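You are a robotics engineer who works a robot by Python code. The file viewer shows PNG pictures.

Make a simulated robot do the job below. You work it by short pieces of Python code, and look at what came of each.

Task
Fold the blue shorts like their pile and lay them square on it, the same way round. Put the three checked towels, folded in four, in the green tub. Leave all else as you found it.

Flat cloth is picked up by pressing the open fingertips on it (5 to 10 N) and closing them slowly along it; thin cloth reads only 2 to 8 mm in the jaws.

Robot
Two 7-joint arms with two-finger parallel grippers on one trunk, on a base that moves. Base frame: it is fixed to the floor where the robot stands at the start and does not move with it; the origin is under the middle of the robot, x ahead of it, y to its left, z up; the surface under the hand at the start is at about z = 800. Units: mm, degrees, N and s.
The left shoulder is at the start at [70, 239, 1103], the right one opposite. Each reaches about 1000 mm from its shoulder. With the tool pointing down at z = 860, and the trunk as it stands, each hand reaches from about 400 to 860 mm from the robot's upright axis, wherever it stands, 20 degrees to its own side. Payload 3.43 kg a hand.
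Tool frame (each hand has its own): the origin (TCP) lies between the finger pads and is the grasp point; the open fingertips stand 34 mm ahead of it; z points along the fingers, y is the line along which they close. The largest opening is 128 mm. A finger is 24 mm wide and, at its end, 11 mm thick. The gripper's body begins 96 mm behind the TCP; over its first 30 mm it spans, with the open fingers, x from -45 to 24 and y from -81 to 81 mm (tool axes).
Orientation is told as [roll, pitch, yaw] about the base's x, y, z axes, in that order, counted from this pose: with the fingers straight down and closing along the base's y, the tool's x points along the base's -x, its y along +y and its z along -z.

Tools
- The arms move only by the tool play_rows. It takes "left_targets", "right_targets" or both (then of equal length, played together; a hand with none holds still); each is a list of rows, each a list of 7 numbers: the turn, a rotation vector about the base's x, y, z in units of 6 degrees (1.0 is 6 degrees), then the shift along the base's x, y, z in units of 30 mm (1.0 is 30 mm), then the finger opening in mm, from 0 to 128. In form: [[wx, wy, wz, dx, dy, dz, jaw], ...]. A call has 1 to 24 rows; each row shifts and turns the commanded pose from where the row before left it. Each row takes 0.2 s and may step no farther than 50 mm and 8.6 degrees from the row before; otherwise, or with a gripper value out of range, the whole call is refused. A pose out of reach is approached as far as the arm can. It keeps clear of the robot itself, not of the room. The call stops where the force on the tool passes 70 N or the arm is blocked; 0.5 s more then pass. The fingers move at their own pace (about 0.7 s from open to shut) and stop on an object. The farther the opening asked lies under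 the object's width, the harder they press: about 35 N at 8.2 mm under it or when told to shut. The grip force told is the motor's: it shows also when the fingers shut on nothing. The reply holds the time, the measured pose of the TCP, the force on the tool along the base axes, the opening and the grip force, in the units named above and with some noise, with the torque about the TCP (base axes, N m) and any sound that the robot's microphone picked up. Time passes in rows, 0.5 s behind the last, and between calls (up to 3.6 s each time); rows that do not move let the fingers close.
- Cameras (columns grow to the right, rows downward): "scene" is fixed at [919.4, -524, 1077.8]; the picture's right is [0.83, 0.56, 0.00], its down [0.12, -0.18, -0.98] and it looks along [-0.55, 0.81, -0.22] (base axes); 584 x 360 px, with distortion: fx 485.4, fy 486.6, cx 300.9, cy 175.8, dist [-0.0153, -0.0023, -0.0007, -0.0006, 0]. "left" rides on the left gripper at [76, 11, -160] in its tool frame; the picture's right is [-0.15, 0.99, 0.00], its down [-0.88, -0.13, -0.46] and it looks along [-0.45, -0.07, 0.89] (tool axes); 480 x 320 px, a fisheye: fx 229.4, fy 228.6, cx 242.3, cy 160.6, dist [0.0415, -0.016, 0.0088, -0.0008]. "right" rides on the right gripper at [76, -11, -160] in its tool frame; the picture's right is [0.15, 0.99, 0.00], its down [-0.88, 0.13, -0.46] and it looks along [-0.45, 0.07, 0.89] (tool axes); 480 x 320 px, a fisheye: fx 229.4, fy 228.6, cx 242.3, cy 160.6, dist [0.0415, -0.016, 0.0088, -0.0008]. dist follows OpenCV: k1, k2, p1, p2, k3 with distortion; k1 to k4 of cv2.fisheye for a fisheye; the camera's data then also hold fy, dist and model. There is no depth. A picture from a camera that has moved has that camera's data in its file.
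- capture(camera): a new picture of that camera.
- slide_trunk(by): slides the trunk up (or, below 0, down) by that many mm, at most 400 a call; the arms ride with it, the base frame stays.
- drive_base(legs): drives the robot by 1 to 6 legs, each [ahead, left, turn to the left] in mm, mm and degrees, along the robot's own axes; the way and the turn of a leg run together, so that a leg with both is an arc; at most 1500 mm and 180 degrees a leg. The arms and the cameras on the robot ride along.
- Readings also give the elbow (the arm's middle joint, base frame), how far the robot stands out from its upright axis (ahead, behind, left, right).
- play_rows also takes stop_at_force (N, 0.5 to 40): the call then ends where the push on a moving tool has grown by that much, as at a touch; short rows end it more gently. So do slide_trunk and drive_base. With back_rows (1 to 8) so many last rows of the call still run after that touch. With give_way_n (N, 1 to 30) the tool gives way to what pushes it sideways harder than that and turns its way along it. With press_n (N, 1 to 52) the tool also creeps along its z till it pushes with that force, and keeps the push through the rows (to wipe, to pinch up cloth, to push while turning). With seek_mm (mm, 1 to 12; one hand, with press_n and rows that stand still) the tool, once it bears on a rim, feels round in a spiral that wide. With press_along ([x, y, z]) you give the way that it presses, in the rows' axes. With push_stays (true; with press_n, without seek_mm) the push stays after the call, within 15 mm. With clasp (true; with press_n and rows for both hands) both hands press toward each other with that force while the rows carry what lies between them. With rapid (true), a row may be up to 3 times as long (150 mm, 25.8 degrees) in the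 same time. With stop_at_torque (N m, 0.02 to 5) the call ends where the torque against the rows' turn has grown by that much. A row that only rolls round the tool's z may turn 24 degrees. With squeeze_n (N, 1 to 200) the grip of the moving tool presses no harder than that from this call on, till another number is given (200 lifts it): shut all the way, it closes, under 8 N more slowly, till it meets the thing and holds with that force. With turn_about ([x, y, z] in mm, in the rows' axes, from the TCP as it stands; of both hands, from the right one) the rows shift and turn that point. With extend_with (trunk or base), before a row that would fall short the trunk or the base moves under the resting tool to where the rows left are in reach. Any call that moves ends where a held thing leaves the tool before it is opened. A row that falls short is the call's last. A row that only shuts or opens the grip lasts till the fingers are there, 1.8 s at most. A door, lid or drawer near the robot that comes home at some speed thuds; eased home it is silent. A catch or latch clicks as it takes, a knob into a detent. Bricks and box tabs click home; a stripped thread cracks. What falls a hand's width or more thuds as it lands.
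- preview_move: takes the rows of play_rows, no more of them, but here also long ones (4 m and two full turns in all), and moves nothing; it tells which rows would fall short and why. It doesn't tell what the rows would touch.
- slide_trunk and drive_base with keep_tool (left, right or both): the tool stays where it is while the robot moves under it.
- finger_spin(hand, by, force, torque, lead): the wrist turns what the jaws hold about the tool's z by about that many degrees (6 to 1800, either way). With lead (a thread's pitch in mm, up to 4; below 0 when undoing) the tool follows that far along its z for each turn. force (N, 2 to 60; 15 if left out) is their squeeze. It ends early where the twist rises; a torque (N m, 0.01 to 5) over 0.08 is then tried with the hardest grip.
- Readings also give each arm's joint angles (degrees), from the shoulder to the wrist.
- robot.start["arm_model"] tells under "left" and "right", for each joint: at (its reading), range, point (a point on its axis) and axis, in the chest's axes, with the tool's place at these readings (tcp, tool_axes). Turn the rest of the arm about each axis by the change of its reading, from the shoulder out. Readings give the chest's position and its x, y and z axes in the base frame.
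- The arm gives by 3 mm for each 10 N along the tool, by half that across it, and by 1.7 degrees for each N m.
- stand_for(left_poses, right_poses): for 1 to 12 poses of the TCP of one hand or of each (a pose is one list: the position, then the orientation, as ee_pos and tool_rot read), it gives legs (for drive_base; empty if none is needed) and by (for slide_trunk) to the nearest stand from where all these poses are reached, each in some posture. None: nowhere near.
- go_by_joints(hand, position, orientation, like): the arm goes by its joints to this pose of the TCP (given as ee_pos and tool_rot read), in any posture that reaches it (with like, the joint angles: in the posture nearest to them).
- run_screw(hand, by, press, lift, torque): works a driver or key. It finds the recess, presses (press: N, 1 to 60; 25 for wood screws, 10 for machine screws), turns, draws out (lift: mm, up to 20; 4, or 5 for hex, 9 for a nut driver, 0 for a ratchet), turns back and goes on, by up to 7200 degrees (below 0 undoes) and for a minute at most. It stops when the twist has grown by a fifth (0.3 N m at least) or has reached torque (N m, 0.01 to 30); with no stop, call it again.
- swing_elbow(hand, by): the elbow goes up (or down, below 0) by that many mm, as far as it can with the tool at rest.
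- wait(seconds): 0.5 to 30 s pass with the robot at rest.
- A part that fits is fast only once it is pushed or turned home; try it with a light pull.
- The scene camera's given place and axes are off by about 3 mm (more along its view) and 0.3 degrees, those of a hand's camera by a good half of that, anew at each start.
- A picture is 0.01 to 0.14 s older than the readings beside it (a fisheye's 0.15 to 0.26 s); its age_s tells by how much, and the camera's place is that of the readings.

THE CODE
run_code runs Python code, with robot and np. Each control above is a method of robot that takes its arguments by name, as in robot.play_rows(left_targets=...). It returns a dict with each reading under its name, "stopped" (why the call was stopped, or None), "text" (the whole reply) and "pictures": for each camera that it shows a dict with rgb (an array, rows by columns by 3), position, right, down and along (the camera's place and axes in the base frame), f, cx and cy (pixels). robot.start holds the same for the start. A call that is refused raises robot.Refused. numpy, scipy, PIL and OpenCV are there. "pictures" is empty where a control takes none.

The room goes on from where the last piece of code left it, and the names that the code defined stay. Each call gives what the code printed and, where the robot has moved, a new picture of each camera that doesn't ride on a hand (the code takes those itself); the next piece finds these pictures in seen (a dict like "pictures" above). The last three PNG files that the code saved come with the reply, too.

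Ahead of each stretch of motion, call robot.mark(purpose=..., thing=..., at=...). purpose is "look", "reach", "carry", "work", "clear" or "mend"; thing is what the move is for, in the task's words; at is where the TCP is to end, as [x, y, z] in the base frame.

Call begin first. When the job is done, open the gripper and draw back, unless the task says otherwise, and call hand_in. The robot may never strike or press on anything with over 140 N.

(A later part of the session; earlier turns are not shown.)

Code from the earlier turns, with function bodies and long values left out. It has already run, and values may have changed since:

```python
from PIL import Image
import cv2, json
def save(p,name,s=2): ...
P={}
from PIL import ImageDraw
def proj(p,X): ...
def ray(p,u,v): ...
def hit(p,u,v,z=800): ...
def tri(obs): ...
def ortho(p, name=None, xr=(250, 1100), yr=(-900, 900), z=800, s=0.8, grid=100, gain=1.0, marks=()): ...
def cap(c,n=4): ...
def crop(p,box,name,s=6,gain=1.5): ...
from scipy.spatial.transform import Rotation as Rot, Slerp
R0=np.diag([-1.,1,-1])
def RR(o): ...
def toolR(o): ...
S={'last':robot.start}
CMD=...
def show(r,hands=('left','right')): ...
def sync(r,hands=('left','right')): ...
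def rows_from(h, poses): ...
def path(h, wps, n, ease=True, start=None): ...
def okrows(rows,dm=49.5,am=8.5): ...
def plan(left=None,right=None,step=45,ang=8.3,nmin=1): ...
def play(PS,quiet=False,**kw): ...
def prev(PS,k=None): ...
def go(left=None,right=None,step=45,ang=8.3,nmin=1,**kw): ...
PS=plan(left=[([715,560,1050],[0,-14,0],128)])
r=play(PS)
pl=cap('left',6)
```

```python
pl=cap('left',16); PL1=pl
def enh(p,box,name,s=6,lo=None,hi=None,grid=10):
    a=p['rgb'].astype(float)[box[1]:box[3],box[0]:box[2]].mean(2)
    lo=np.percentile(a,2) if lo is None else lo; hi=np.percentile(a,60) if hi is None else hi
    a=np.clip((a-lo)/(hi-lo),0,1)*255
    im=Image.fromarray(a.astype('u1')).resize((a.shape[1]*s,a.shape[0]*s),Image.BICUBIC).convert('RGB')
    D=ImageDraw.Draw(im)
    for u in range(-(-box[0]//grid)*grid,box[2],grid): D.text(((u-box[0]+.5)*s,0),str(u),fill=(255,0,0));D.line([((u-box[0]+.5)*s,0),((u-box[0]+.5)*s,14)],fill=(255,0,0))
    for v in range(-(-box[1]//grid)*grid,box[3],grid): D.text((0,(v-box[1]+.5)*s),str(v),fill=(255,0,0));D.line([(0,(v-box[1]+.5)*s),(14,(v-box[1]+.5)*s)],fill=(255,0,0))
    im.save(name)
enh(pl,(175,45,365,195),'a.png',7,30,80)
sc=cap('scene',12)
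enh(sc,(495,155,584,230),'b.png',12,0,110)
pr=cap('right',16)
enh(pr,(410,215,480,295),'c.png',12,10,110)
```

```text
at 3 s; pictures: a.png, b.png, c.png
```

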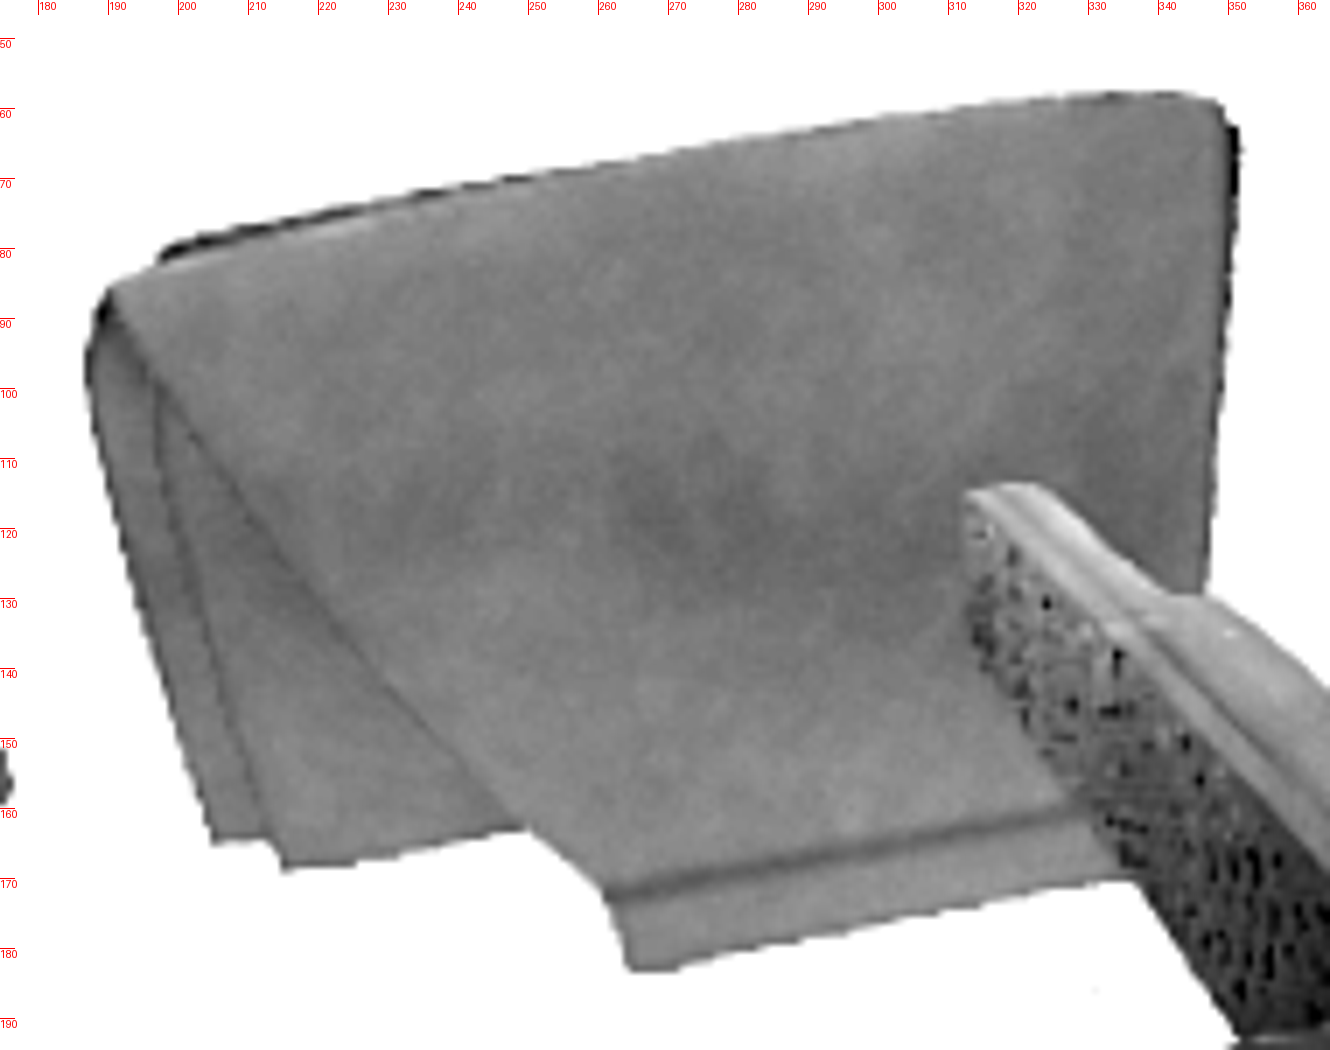

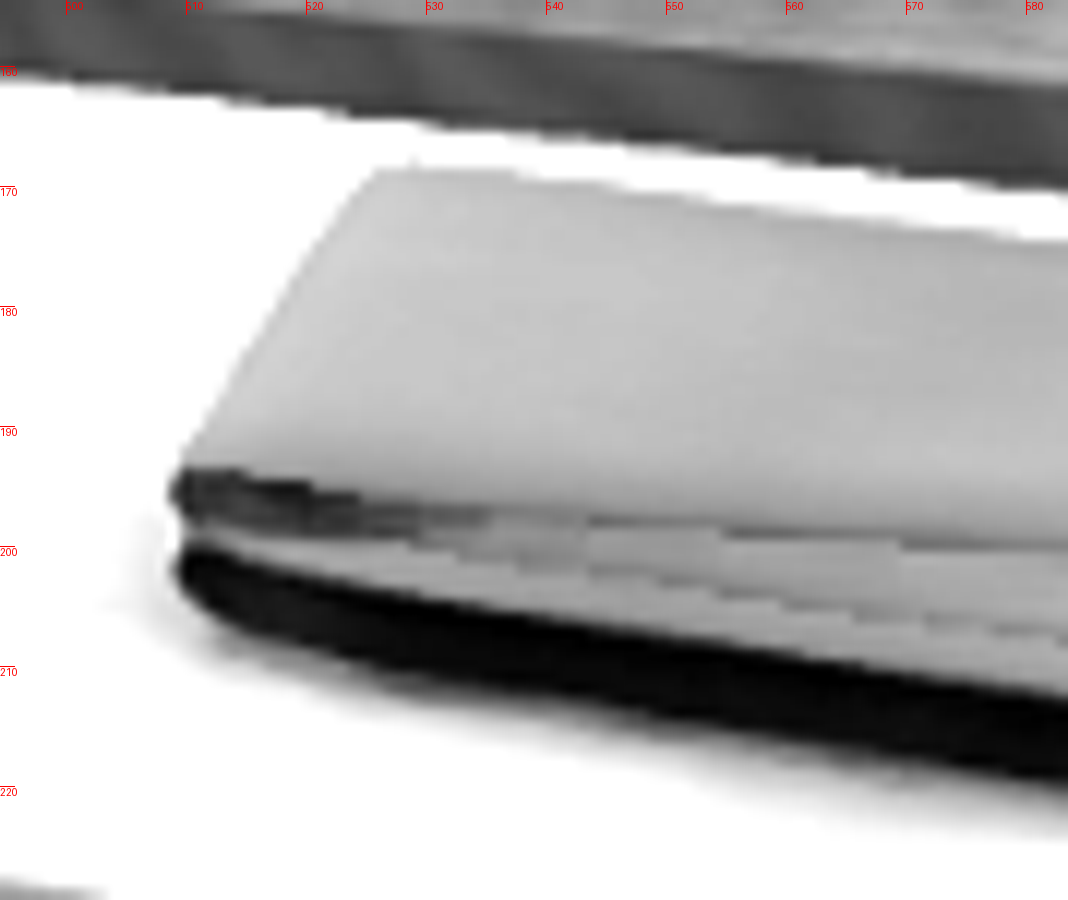

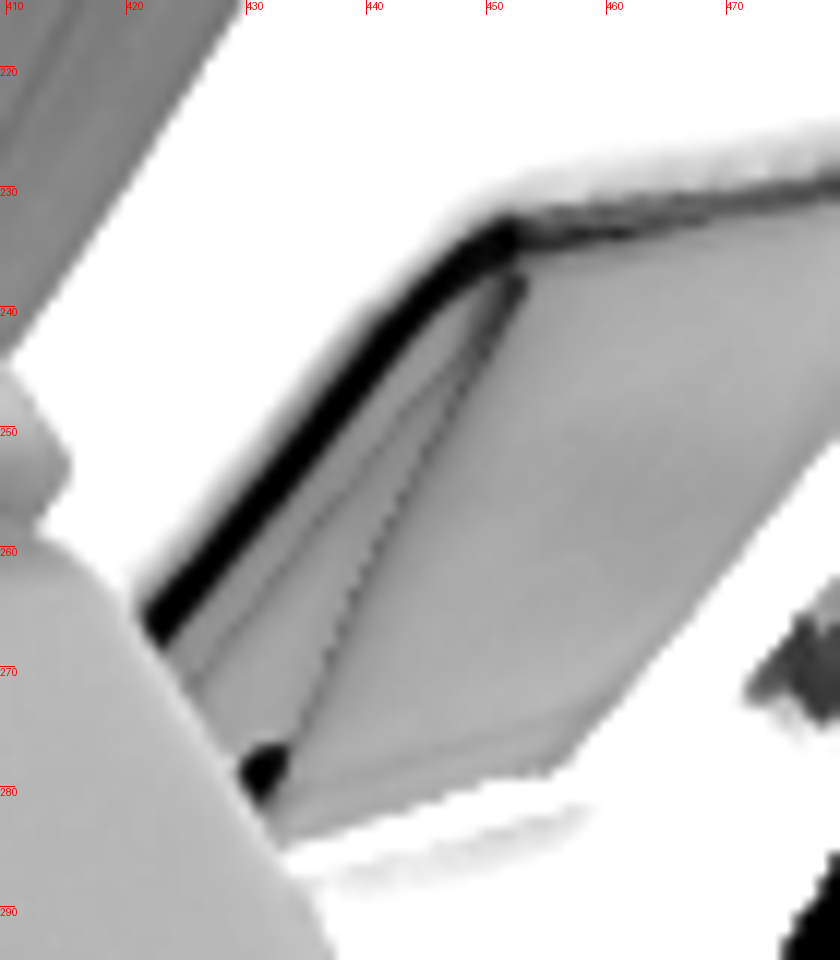

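```python
print('pile near-right top',tri([(pl,190,86),(sc,510,193.5),(pr,453,237.5)]))
print('pile near-left top',tri([(pl,348,59),(sc,526,168.5)]))
print('waist outer',tri([(pl,264.5,183),(pr,433,285)]))
for z in (820,830,836):
    print(z,[hit(pl,u,v,z).round(0)[:2].tolist() for u,v in [(190,86),(348,59),(264.5,183),(336,170),(205,165),(215,168.5),(250,163),(346,129)]], hit(pr,456,279,z).round())
ortho(sc,'a.png',xr=(280,1000),yr=(-220,420),z=806,s=1.6,gain=1.6,grid=50)
ortho(pr,'b.png',xr=(280,1000),yr=(-220,420),z=806,s=1.6,gain=1.6,grid=50)
ortho(pl,'c.png',xr=(280,1000),yr=(-220,420),z=806,s=1.6,gain=1.8,grid=50)
```

```text
pile near-right top (array([734.82093075, 477.1634421 , 830.50393422]), [2.805191880358225, 4.074266780942566, 2.902937661450839])
pile near-left top (array([717.78220374, 742.47823969, 836.36764091]), [1.9511194560132759, 1.9511194560133458])
waist outer (array([968.61673571, 579.59161348, 841.72516083]), [2.1458647124134895, 2.1458647124136347])
820 [[736.0, 475.0], [721.0, 750.0], [995.0, 580.0], [985.0, 753.0], [916.0, 458.0], [929.0, 477.0], [927.0, 554.0], [870.0, 761.0]] [1003.  799.  820.]
830 [[732.0, 478.0], [718.0, 745.0], [984.0, 580.0], [975.0, 748.0], [907.0, 461.0], [920.0, 479.0], [918.0, 554.0], [862.0, 756.0]] [985. 768. 830.]
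836 [[730.0, 479.0], [716.0, 742.0], [978.0, 579.0], [969.0, 745.0], [902.0, 463.0], [915.0, 481.0], [913.0, 555.0], [858.0, 752.0]] [974. 750. 836.]
at 3 s; pictures: a.png, b.png, c.png
```

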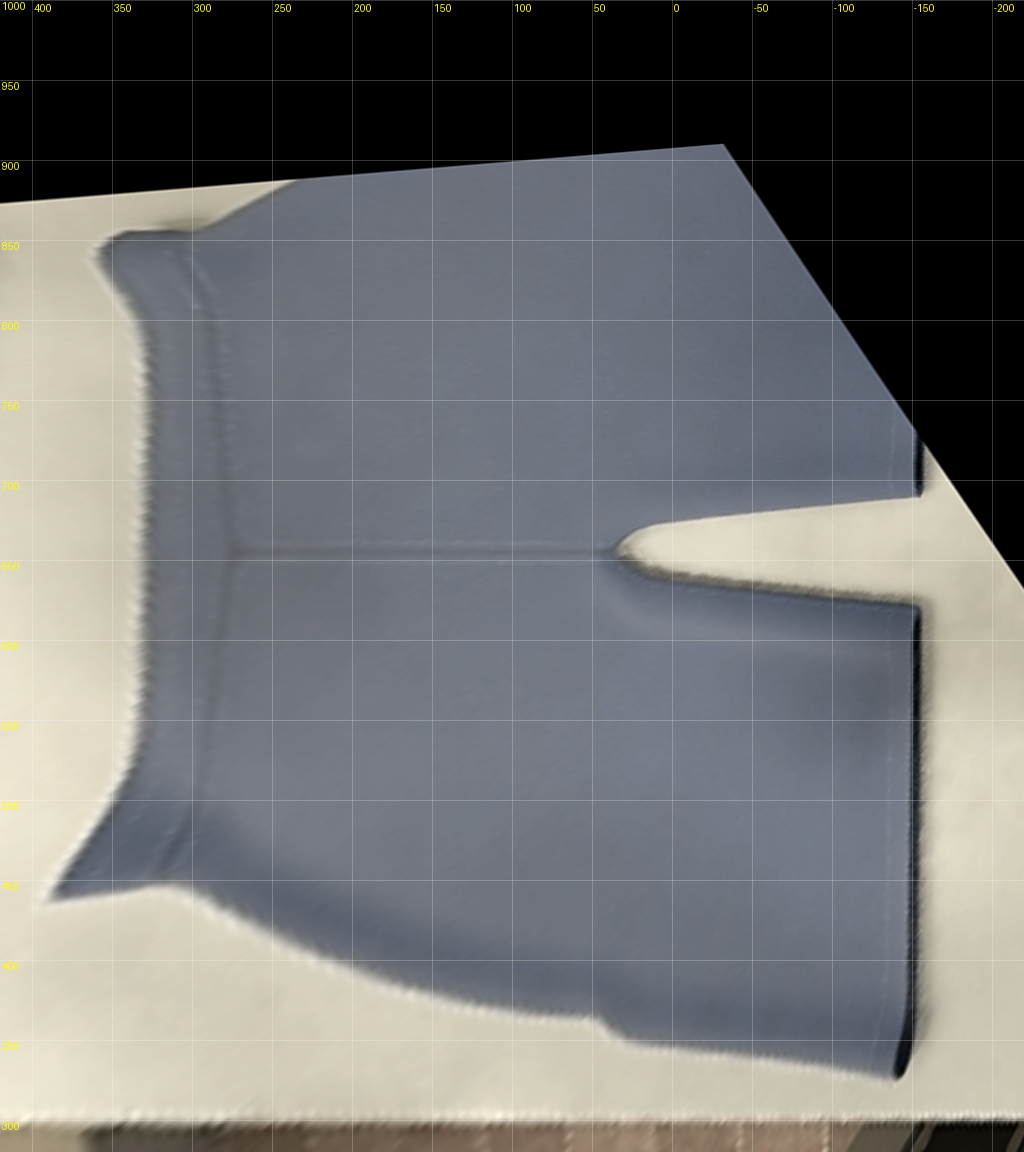

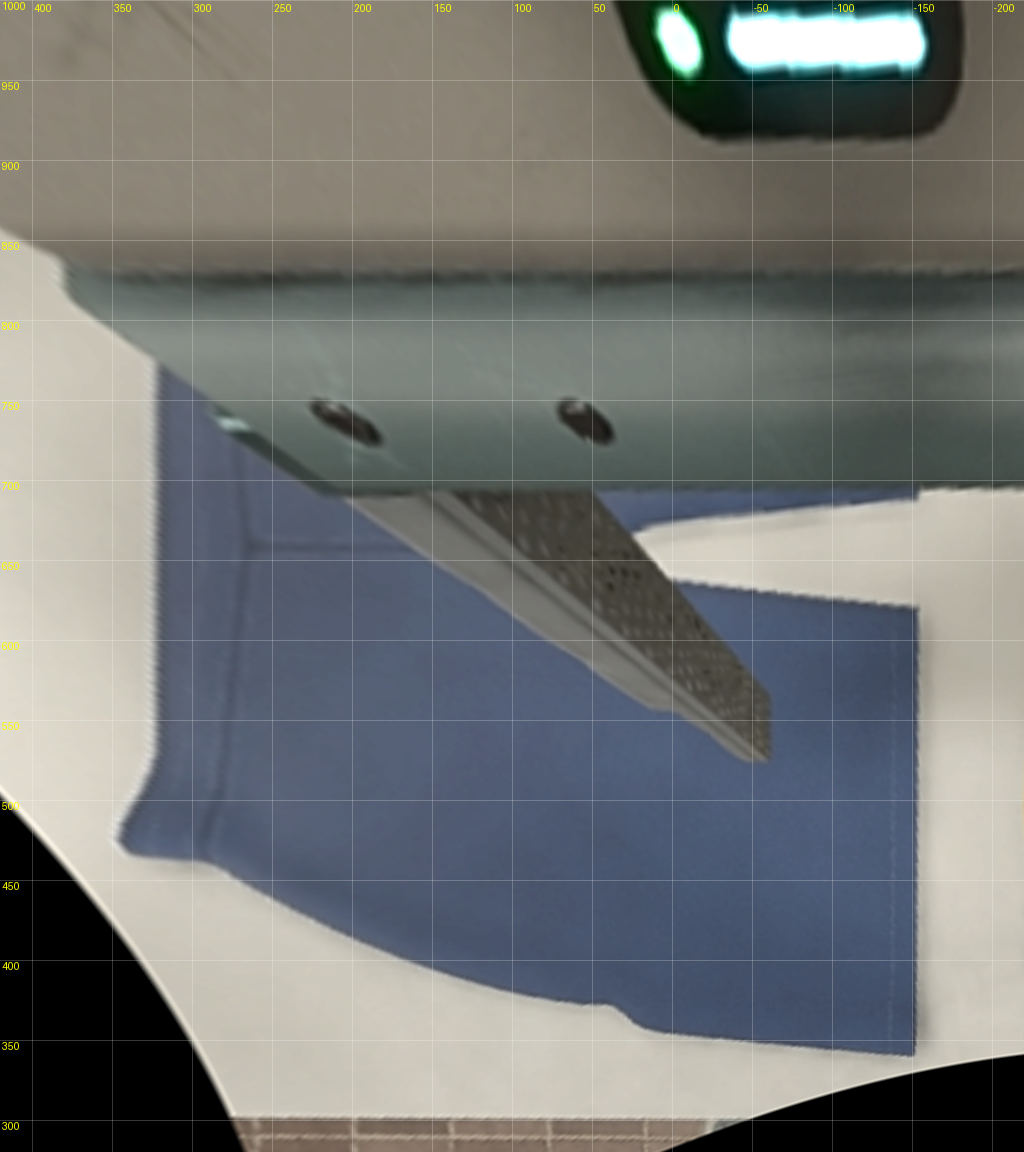

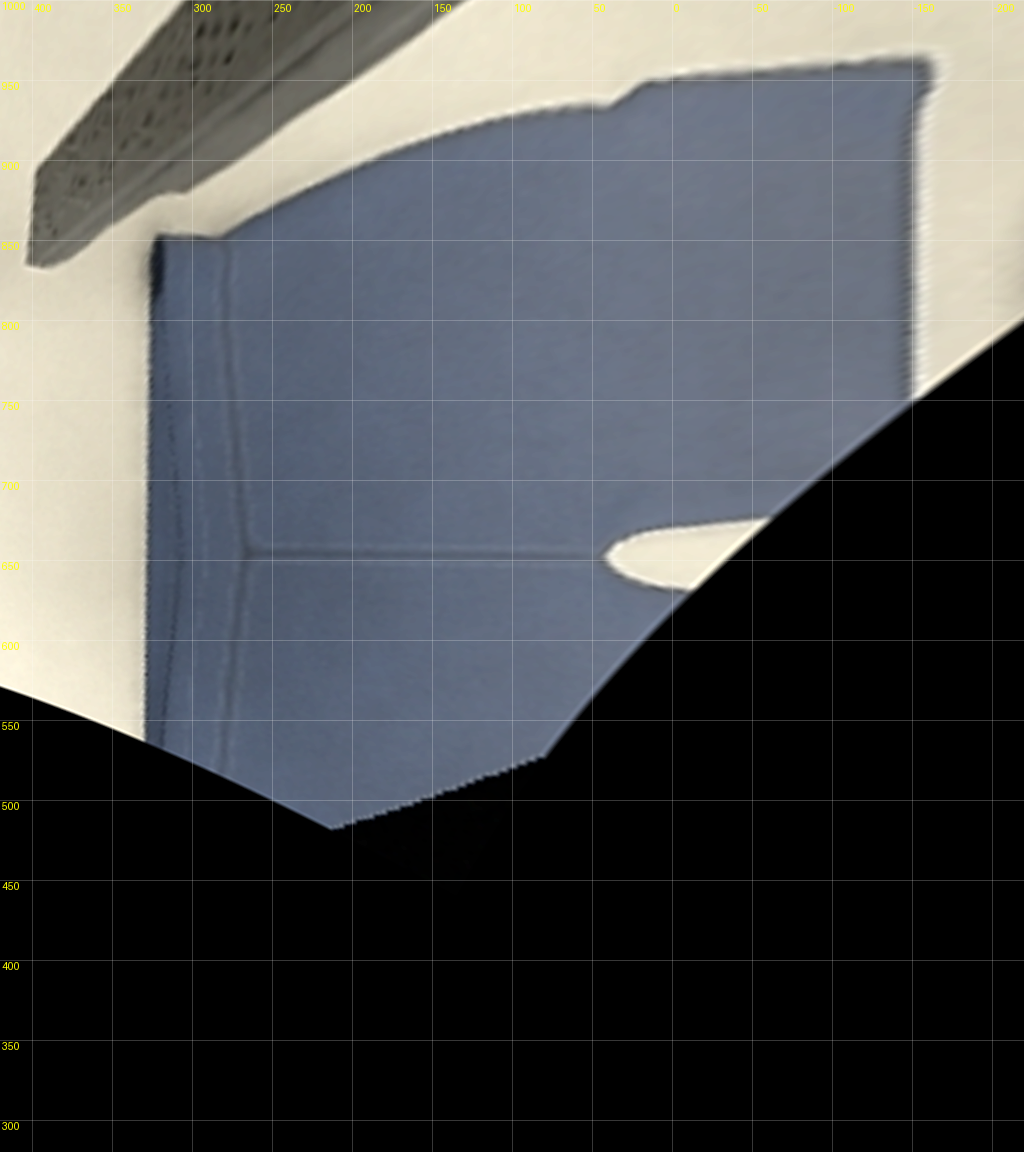

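```python
def ti(p,X):
    u,v,_=proj(p,np.array(X,float));return (p,float(u),float(v))
print('hem near',tri([ti(sc,[326,-140,806]),ti(pr,[340,-152,806])]))
print('waist near',tri([ti(sc,[438,388,806]),ti(pr,[472,346,806])]))
print('hem inner',tri([ti(sc,[621,-153,806]),ti(pr,[620,-154,806])]))
print('crotch',tri([ti(sc,[655,35,806]),ti(pl,[652,42,806])]))
print('waist far',tri([ti(sc,[843,361,806]),ti(pl,[852,321,806])]))
print('seam/band',tri([ti(sc,[655,275,806]),ti(pl,[654,266,806]),ti(pr,[658,265,806])]))
for yw in (90,-90):
    print('right',yw);prev(plan(right=[([378,-122,850],[0,0,yw],44)]))
    print('left',yw);prev(plan(left=[([496,295,870],[0,0,yw],44)]))
```

```text
hem near (array([ 342.35730334, -151.98167086,  813.85116647]), [1.1378632715069026, 1.1378632715069061])
waist near (array([470.51125626, 323.28442701, 822.99749459]), [2.51522937226153, 2.5152293722615346])
hem inner (array([ 620.63399005, -153.45527859,  805.74898784]), [0.6316154114533543, 0.6316154114534265])
crotch (array([652.54426519,  39.46142685, 803.9020448 ]), [0.32555314609499186, 0.3255531460949305])
waist far (array([845.65148419, 327.64219644, 816.13497438]), [0.2851729269517309, 0.28517292695176133])
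seam/band (array([656.46314524, 266.0219712 , 807.1877696 ]), [2.1974762395050953, 2.6693555558418725, 2.110587638159315])
right 90
every row is in reach
left 90
every row is in reach
right -90
every row is in reach
left -90
every row is in reach
at 3 s; pictures: scene
```

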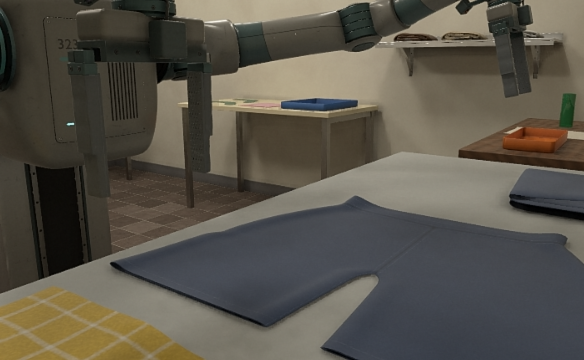

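```python
AM=robot.start['arm_model']
from scipy.optimize import least_squares
def fk(h,q,chest=None):
    m=AM[h];R=np.eye(3);t=np.zeros(3);pts=[]
    for i in range(7):
        a=np.array(m['axis'][i]);a=a/np.linalg.norm(a);p=np.array(m['point'][i])
        pts.append(R@p+t)
        Ri=Rot.from_rotvec(a*np.radians(q[i]-m['at'][i])).as_matrix()
        t=t+R@(p-Ri@p);R=R@Ri
    P_=R@np.array(m['tcp'])+t;T=R@np.array(m['tool_axes']).T
    cp,ca=chest or (np.array(S['last']['chest position']),np.array(S['last']['chest axes']).T)
    return cp+ca@P_,ca@T,[cp+ca@x for x in pts]
def ik(h,p,o,q0,chest=None):
    T=toolR(o);rg=np.array(AM[h]['range'])
    def f(q):
        a,b,_=fk(h,q,chest);return np.r_[a-p,Rot.from_matrix(b@T.T).as_rotvec()*300,(q-q0)*0.02]
    s=least_squares(f,np.clip(q0,rg[:,0]+3.1,rg[:,1]-3.1),bounds=(rg[:,0]+3,rg[:,1]-3));return s.x,np.linalg.norm(s.fun[:6])
def chest(x,y,dz=0,hd=0): 
    Rz=Rot.from_euler('z',hd,degrees=True).as_matrix()
    return (np.array([x,y,1103.+dz])+Rz@np.array([5,1,0]),Rz@np.array(robot.start['chest axes']).T)
def seq(h,items):
    q=np.array(S['last'][h+'_joint angles'],float)
    for p,o,c in items:
        q,e=ik(h,np.array(p,float),o,q,chest(*c));print(h,p,o,c,q.round(),'err',round(e,1),'elbow',fk(h,q,chest(*c))[2][3].round())
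print(fk('left',S['last']['left_joint angles'])[:2])
for yw in(90,-90):
    seq('right',[([430,-150,900],[0,0,yw/2],(0,0)),([378,-122,840],[0,0,yw],(0,0)),([580,-122,1050],[0,0,yw],(0,0)),([915,-122,850],[0,10,yw],(160,0))])
    seq('left',[([600,400,900],[0,0,yw/2],(0,0)),([496,295,840],[0,0,yw],(0,0)),([600,295,950],[0,0,yw],(0,0)),([800,295,850],[0,10,yw],(160,0))])
```

```text
(array([ 709.54427507,  558.97995464, 1053.89357326]), array([[-0.97011068, -0.0021278 ,  0.24280177],
       [-0.00125114,  0.99999272,  0.00379428],
       [-0.24280771,  0.00338157, -0.97010598]]))
right [430, -150, 900] [0, 0, 45.0] (0, 0) [  92.   40.  -86.  133.  -85.   93. -131.] err 0.0 elbow [ 421. -488. 1117.]
right [378, -122, 840] [0, 0, 90] (0, 0) [  86.   34.  -91.  141.  -95.   90. -164.] err 0.0 elbow [ 442. -454. 1078.]
right [580, -122, 1050] [0, 0, 90] (0, 0) [  95.   26.  -67.  112.  -81.  112. -169.] err 99.9 elbow [ 465. -403. 1149.]
right [915, -122, 850] [0, 10, 90] (160, 0) [ 117.    8. -144.   99.  -96.   46. -169.] err 157.6 elbow [ 623. -277. 1274.]
left [600, 400, 900] [0, 0, 45.0] (0, 0) [ 91.  59. -86.  98.  91. -94.  85.] err 0.0 elbow [ 321.  589. 1110.]
left [496, 295, 840] [0, 0, 90] (0, 0) [ 84.  58. -88. 123.  86. -90. 155.] err 0.0 elbow [ 324.  586. 1080.]
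left [600, 295, 950] [0, 0, 90] (0, 0) [ 94.  49. -83. 102.  95. -99. 143.] err 0.0 elbow [ 375.  541. 1130.]
left [800, 295, 850] [0, 10, 90] (160, 0) [ 83.  49. -83.  93.  93. -85. 133.] err 0.0 elbow [ 533.  543. 1073.]
right [430, -150, 900] [0, 0, -45.0] (0, 0) [ 94.  40. -88. 133. -85.  91. -41.] err 0.0 elbow [ 420. -488. 1128.]
right [378, -122, 840] [0, 0, -90] (0, 0) [ 86.  34. -91. 141. -95.  90.  16.] err 0.0 elbow [ 442. -454. 1077.]
right [580, -122, 1050] [0, 0, -90] (0, 0) [102.  29. -78.  98. -77. 105. -18.] err 0.0 elbow [ 451. -419. 1189.]
right [915, -122, 850] [0, 10, -90] (160, 0) [ 85.  21. -84.  63. -88.  85. -49.] err 0.0 elbow [ 641. -362. 1074.]
left [600, 400, 900] [0, 0, -45.0] (0, 0) [ 91.  59. -86.  98.  91. -95.  -5.] err 0.0 elbow [ 321.  589. 1109.]
left [496, 295, 840] [0, 0, -90] (0, 0) [ 85.  58. -89. 123.  86. -89. -25.] err 0.0 elbow [ 324.  586. 1083.]
left [600, 295, 950] [0, 0, -90] (0, 0) [ 95.  49. -84. 102.  95. -99. -37.] err 0.0 elbow [ 375.  542. 1133.]
left [800, 295, 850] [0, 10, -90] (160, 0) [ 89.  42. -92.  95.  83. -96. -37.] err 0.0 elbow [ 571.  502. 1096.]
at 3 s; pictures: none, as the robot has not moved
```

```python
robot.mark(purpose='reach',thing='blue shorts, near side seam at hem and waist',at=[376,-124,845])
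PS=plan(left=[([540,340,930],[0,0,-70],70),([498,296,872],[0,0,-90],44)],right=[([395,-132,920],[0,0,-70],70),([376,-124,872],[0,0,-90],44)])
print(len(PS['left']));prev(PS)
r=play(PS)
def views(xr,yr,z=804,s=3,cams=('left','right'),gain=1.6,grid=25,names='abc',n=4):
    out={}
    for c,nm in zip(cams,names):
        out[c]=cap(c,n);ortho(out[c],nm+'.png',xr=xr,yr=yr,z=z,s=s,gain=gain,grid=grid)
    return out
pl=cap('left');pr=cap('right')
def both(name='c.png',s=2,gain=1.4,ps=None):
    ps=ps or (cap('left',3),cap('right',3))
    a=np.concatenate([p['rgb'] for p in ps],1);a=np.clip(a*gain,0,255).astype('u1')
    Image.fromarray(a).resize((a.shape[1]*s,a.shape[0]*s),Image.BICUBIC).save(name)
ortho(pl,'a.png',xr=(380,620),yr=(170,400),z=812,s=3,gain=1.6,grid=25)
ortho(pr,'b.png',xr=(270,510),yr=(-230,0),z=808,s=3,gain=1.6,grid=25)
both(ps=(pl,pr))
```

```text
13
every row is in reach
t 6.3 stopped: None
  left [496.8, 294.7, 873.6] [-0.1, 0.0, -89.7] F [-0.4, 0.3, 0.4] gap 43.8 grip 0.0 q [87.3, 58.1, -85.1, 123.6, 90.2, -92.9, -24.3]
  right [375.2, -124.3, 872.2] [-0.1, -0.2, -89.8] F [0.5, -0.4, 0.5] gap 43.8 grip 0.1 q [96.5, 34.3, -96.0, 142.0, -88.6, 84.6, 17.2]
at 6 s; pictures: scene, a.png, b.png, c.png
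```

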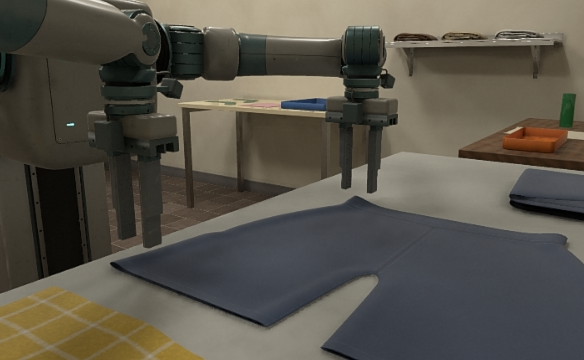

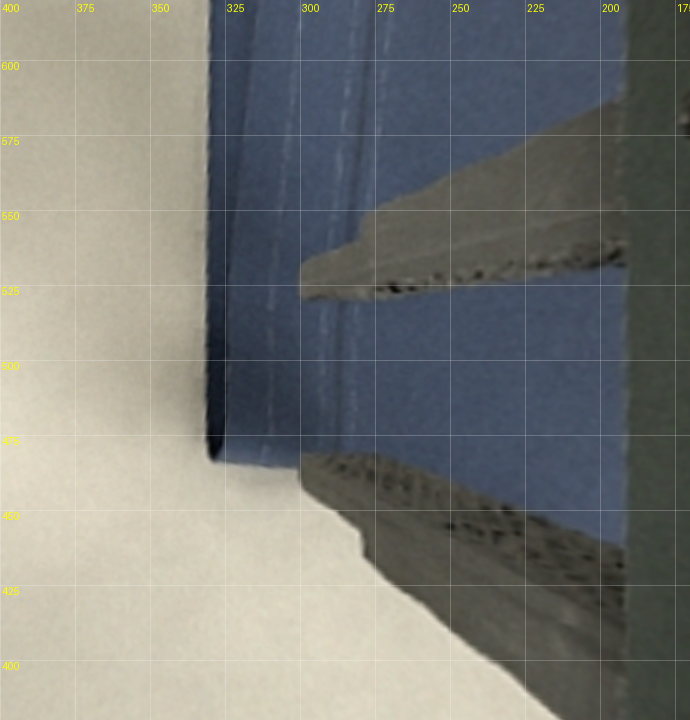

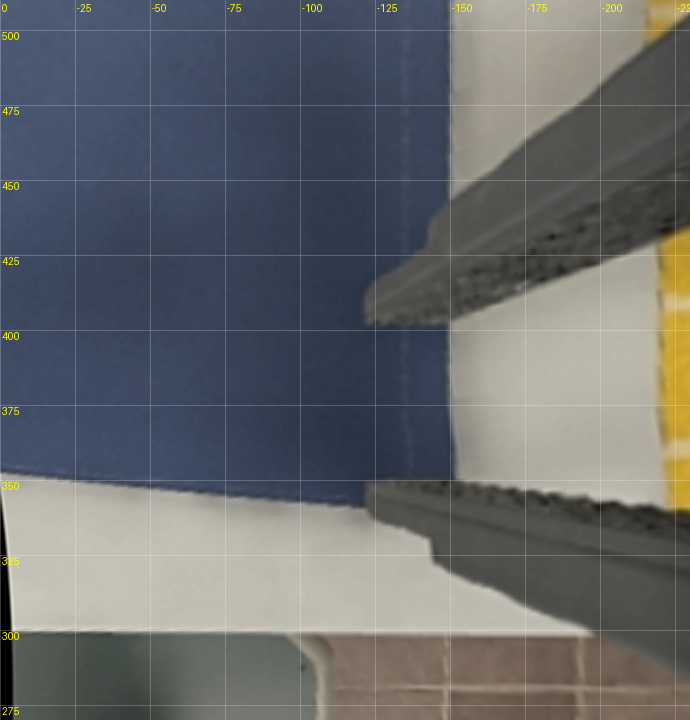

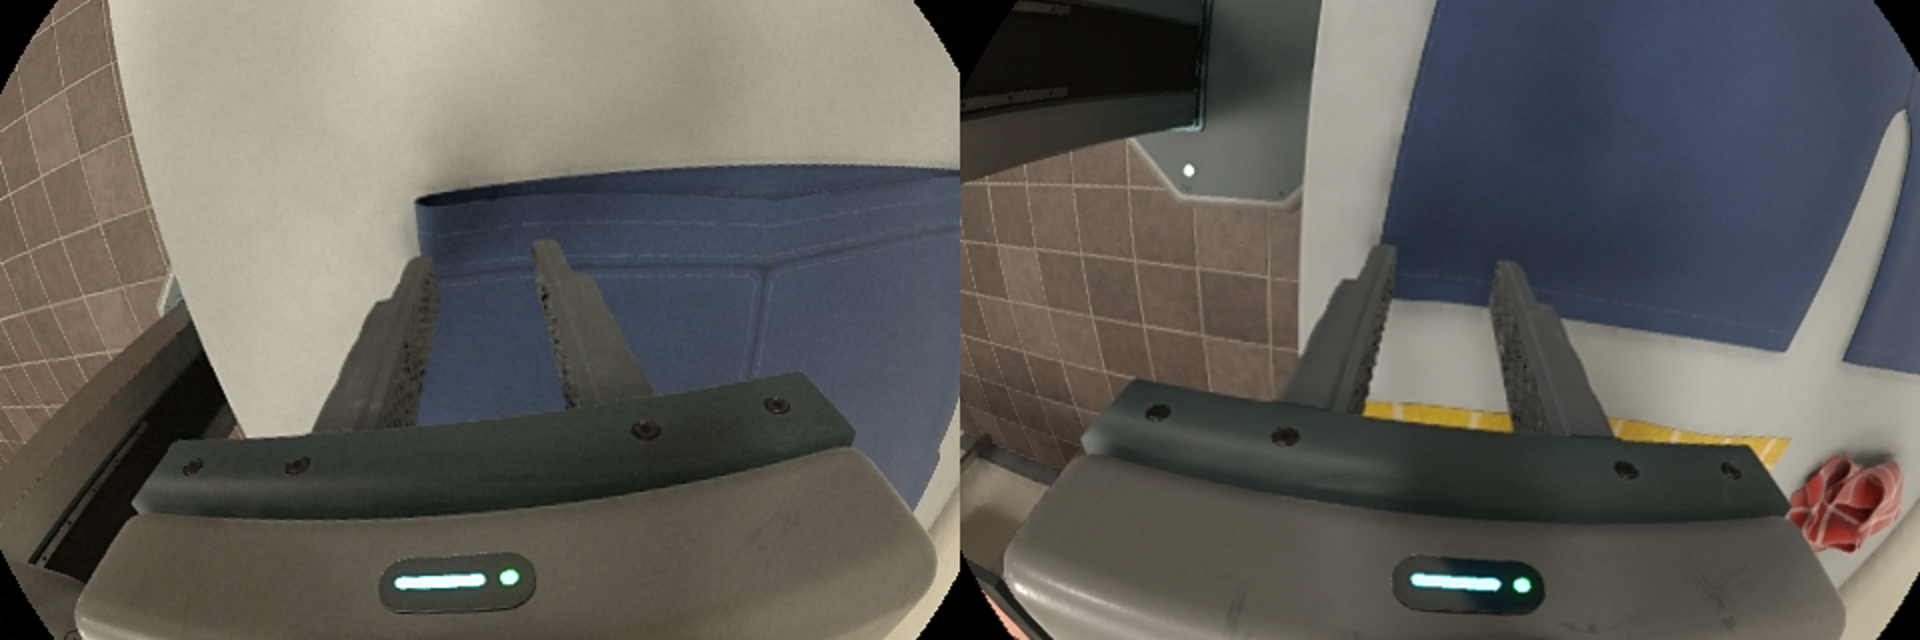

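```python
r=go(left=[([497,300,842],[0,0,-90],44)],right=[([375,-126,841],[0,0,-90],44)],step=15)
r=robot.play_rows(left_targets=[[0,0,0,0,0,0,44]]*3,right_targets=[[0,0,0,0,0,0,44]]*3,press_n=7);sync(r);print(r['text'])
both()
```

```text
t 7.6 stopped: None
  left [495.8, 298.6, 843.9] [-0.1, 0.0, -89.7] F [0.0, 0.0, 0.5] gap 43.8 grip 0.0 q [84.2, 58.7, -86.3, 123.6, 86.7, -90.6, -24.9]
  right [373.9, -127.0, 841.7] [-0.1, -0.2, -89.8] F [0.4, 0.1, 0.2] gap 43.8 grip 0.0 q [92.8, 34.5, -98.4, 142.2, -94.0, 84.2, 17.6]
t: 8.6
left_ee_pos: [495.7, 298.7, 837.9]
left_tool_rot: [0.0, 0.0, -89.7]
left_contact_force: [-0.2, 0.6, 2.8]
left_mean force: [-0.22, 0.25, 1.2]
left_moment: [-0.05, -0.08, 0.01]
left_finger_gap: 43.8
left_grip_force: 0.1
left_joint angles: [83.6, 58.7, -86.5, 123.5, 85.9, -90.1, -24.9]
left_elbow: [319.0, 589.0, 1077.0]
right_ee_pos: [373.9, -127.2, 836.7]
right_tool_rot: [0.0, -0.2, -89.8]
right_contact_force: [-0.3, 0.1, 3.8]
right_mean force: [0.35, 0.28, 0.88]
right_moment: [-0.09, -0.04, 0.01]
right_finger_gap: 43.7
right_grip_force: 0.1
right_joint angles: [92.1, 34.5, -98.7, 142.1, -95.0, 84.2, 17.6]
right_elbow: [441.0, -456.0, 1112.0]
left joints allow a turn about the tool's z of: [140.0, -190.0]
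right joints allow a turn about the tool's z of: [150.0, -190.0]
trunk travel left (down, up): [-583.0, 357.0]
robot x, y, heading: [-0.7, -1.1, -0.0]
stands out: [560.0, 300.0, 660.0, 530.0]
chest position: [3.6, 0.7, 1103.1]
chest axes: [[1.0, 0.0, -0.0033], [0.0, 1.0, -0.0006], [0.0033, 0.0006, 1.0]]
at 9 s; pictures: scene, c.png
```

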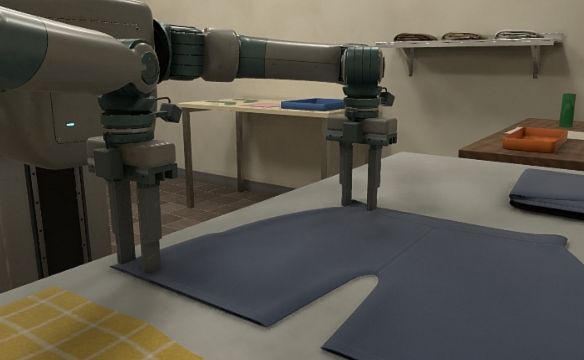

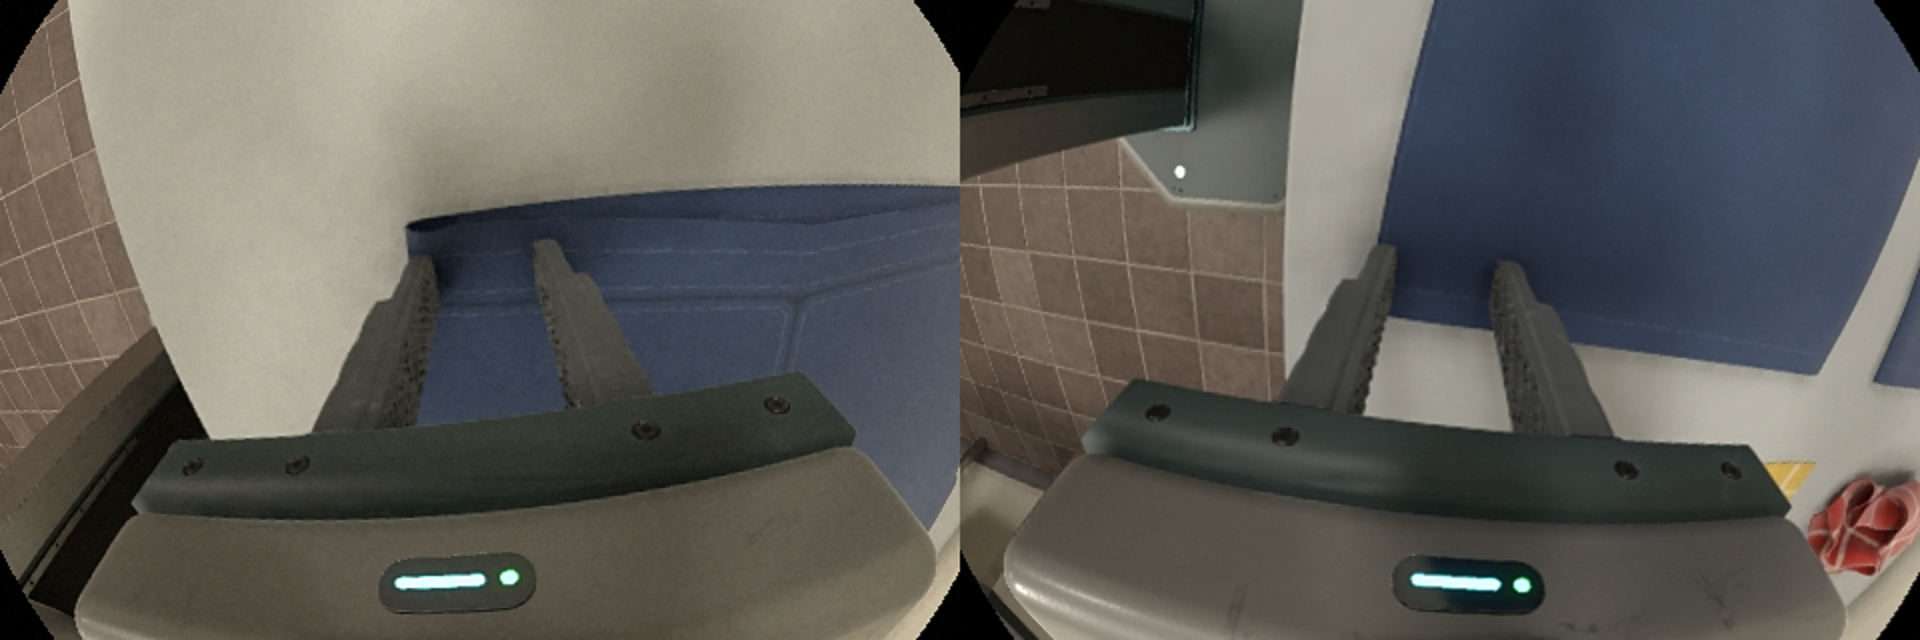

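```python
def pinch(hands,j0,shift=None,F=7,pre=3,n=8,post=2):
    A={}
    for h in hands:
        s=np.zeros(3) if not shift or h not in shift else np.array(shift[h],float)
        jj=j0[h] if isinstance(j0,dict) else j0
        rows=[[0,0,0,0,0,0,jj]]*pre
        for i in range(n): rows.append([0,0,0,*(s/n/30).tolist(),float(jj*(1-(i+1)/n))])
        rows+= [[0,0,0,0,0,0,0]]*post
        A[h+'_targets']=rows;CMD[h]['j']=0.
    r=robot.play_rows(**A,press_n=F);sync(r);show(r,hands);return r
r=pinch(('left','right'),44,{'left':[16,0,0],'right':[16,0,0]})
both()
save(cap('scene'),'a.png',2)
```

```text
t 11.5 stopped: None
  left [511.2, 298.6, 838.6] [-0.4, -0.2, -90.2] F [-2.4, -2.1, 6.0] gap 7.2 grip 10.5 q [83.6, 57.4, -86.2, 120.2, 86.5, -90.3, -27.5]
  right [389.5, -126.1, 836.5] [-0.1, 0.0, -89.7] F [-1.9, 1.8, 6.4] gap 7.2 grip 8.1 q [92.0, 35.0, -98.4, 139.4, -94.6, 84.0, 14.3]
at 12 s; pictures: scene, c.png, a.png
```

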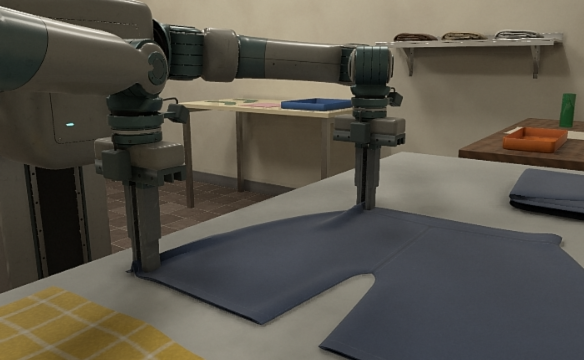

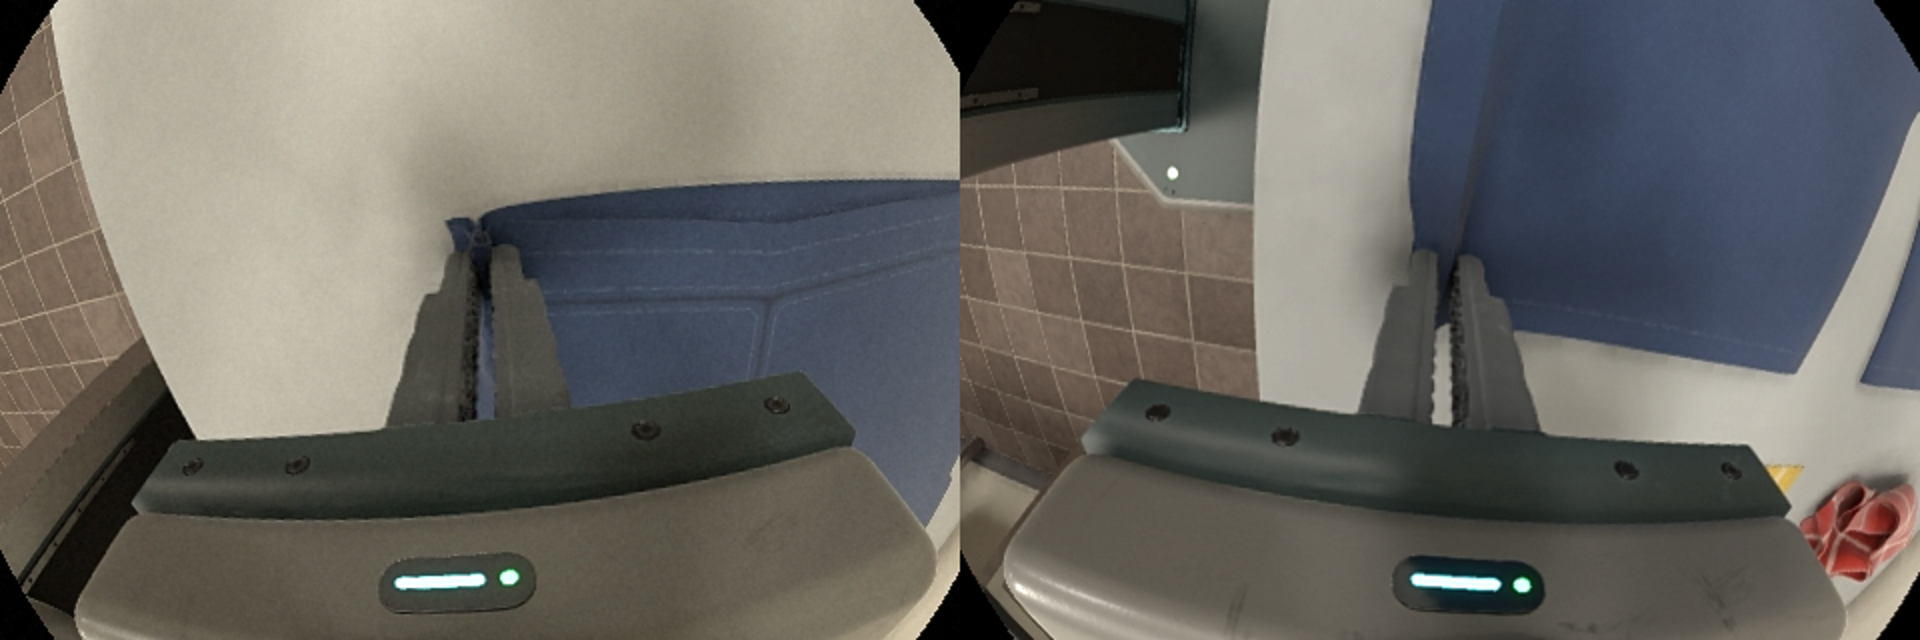

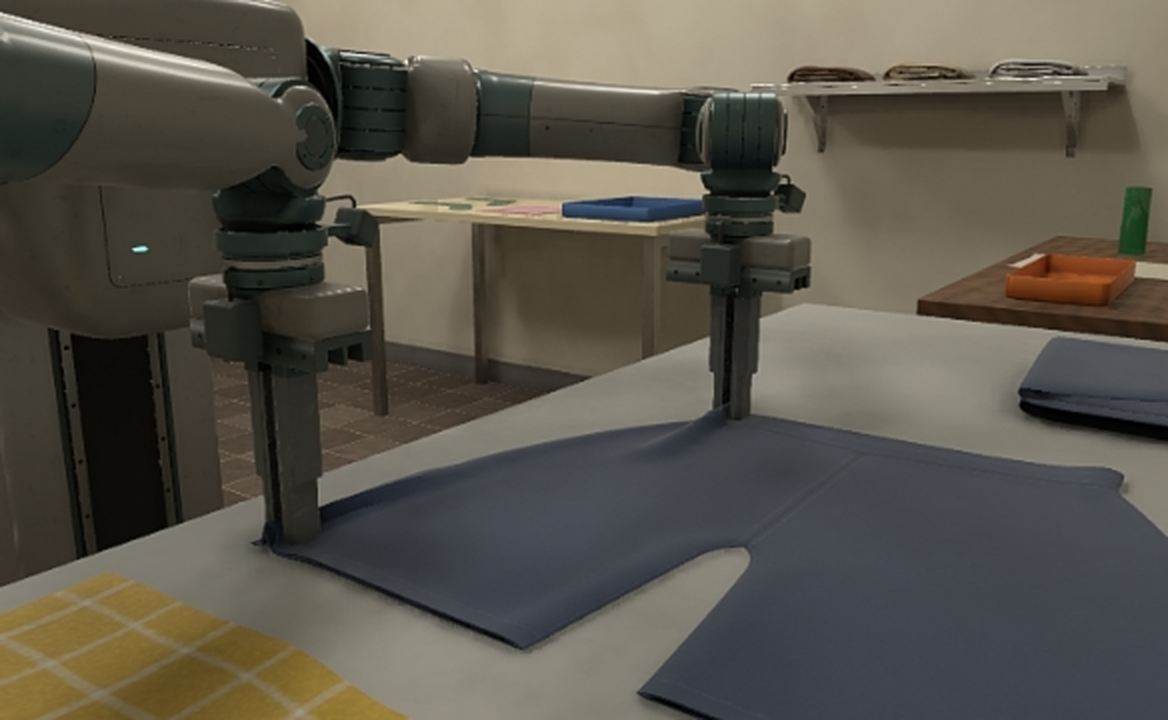

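```python
_play=play
def play(PS,quiet=False,**kw):
    r=_play(PS,quiet,**kw);sync(r);return r
robot.mark(purpose='work',thing='blue shorts: fold the near half over the far half',at=[895,-126,850])
PS=plan(left=[([527,299,872],[0,0,-90],0),([568,299,922],[0,0,-90],0)],right=[([440,-126,930],[0,0,-90],0),([568,-126,1040],[0,0,-90],0)],step=28)
r=play(PS)
both();save(cap('scene'),'a.png',2)
```

```text
t 14.4 stopped: None
  left [568.8, 299.1, 919.3] [0.1, 0.1, -89.8] F [-0.3, -0.9, -0.4] gap 6.9 grip 9.8 q [90.6, 52.6, -82.0, 109.6, 92.8, -97.8, -32.6]
  right [568.9, -126.5, 1036.9] [-0.3, 0.0, -90.2] F [0.1, 1.2, -0.6] gap 6.7 grip 6.9 q [107.5, 31.4, -87.6, 102.3, -72.8, 97.8, -17.4]
at 16 s; pictures: scene, c.png, a.png
```

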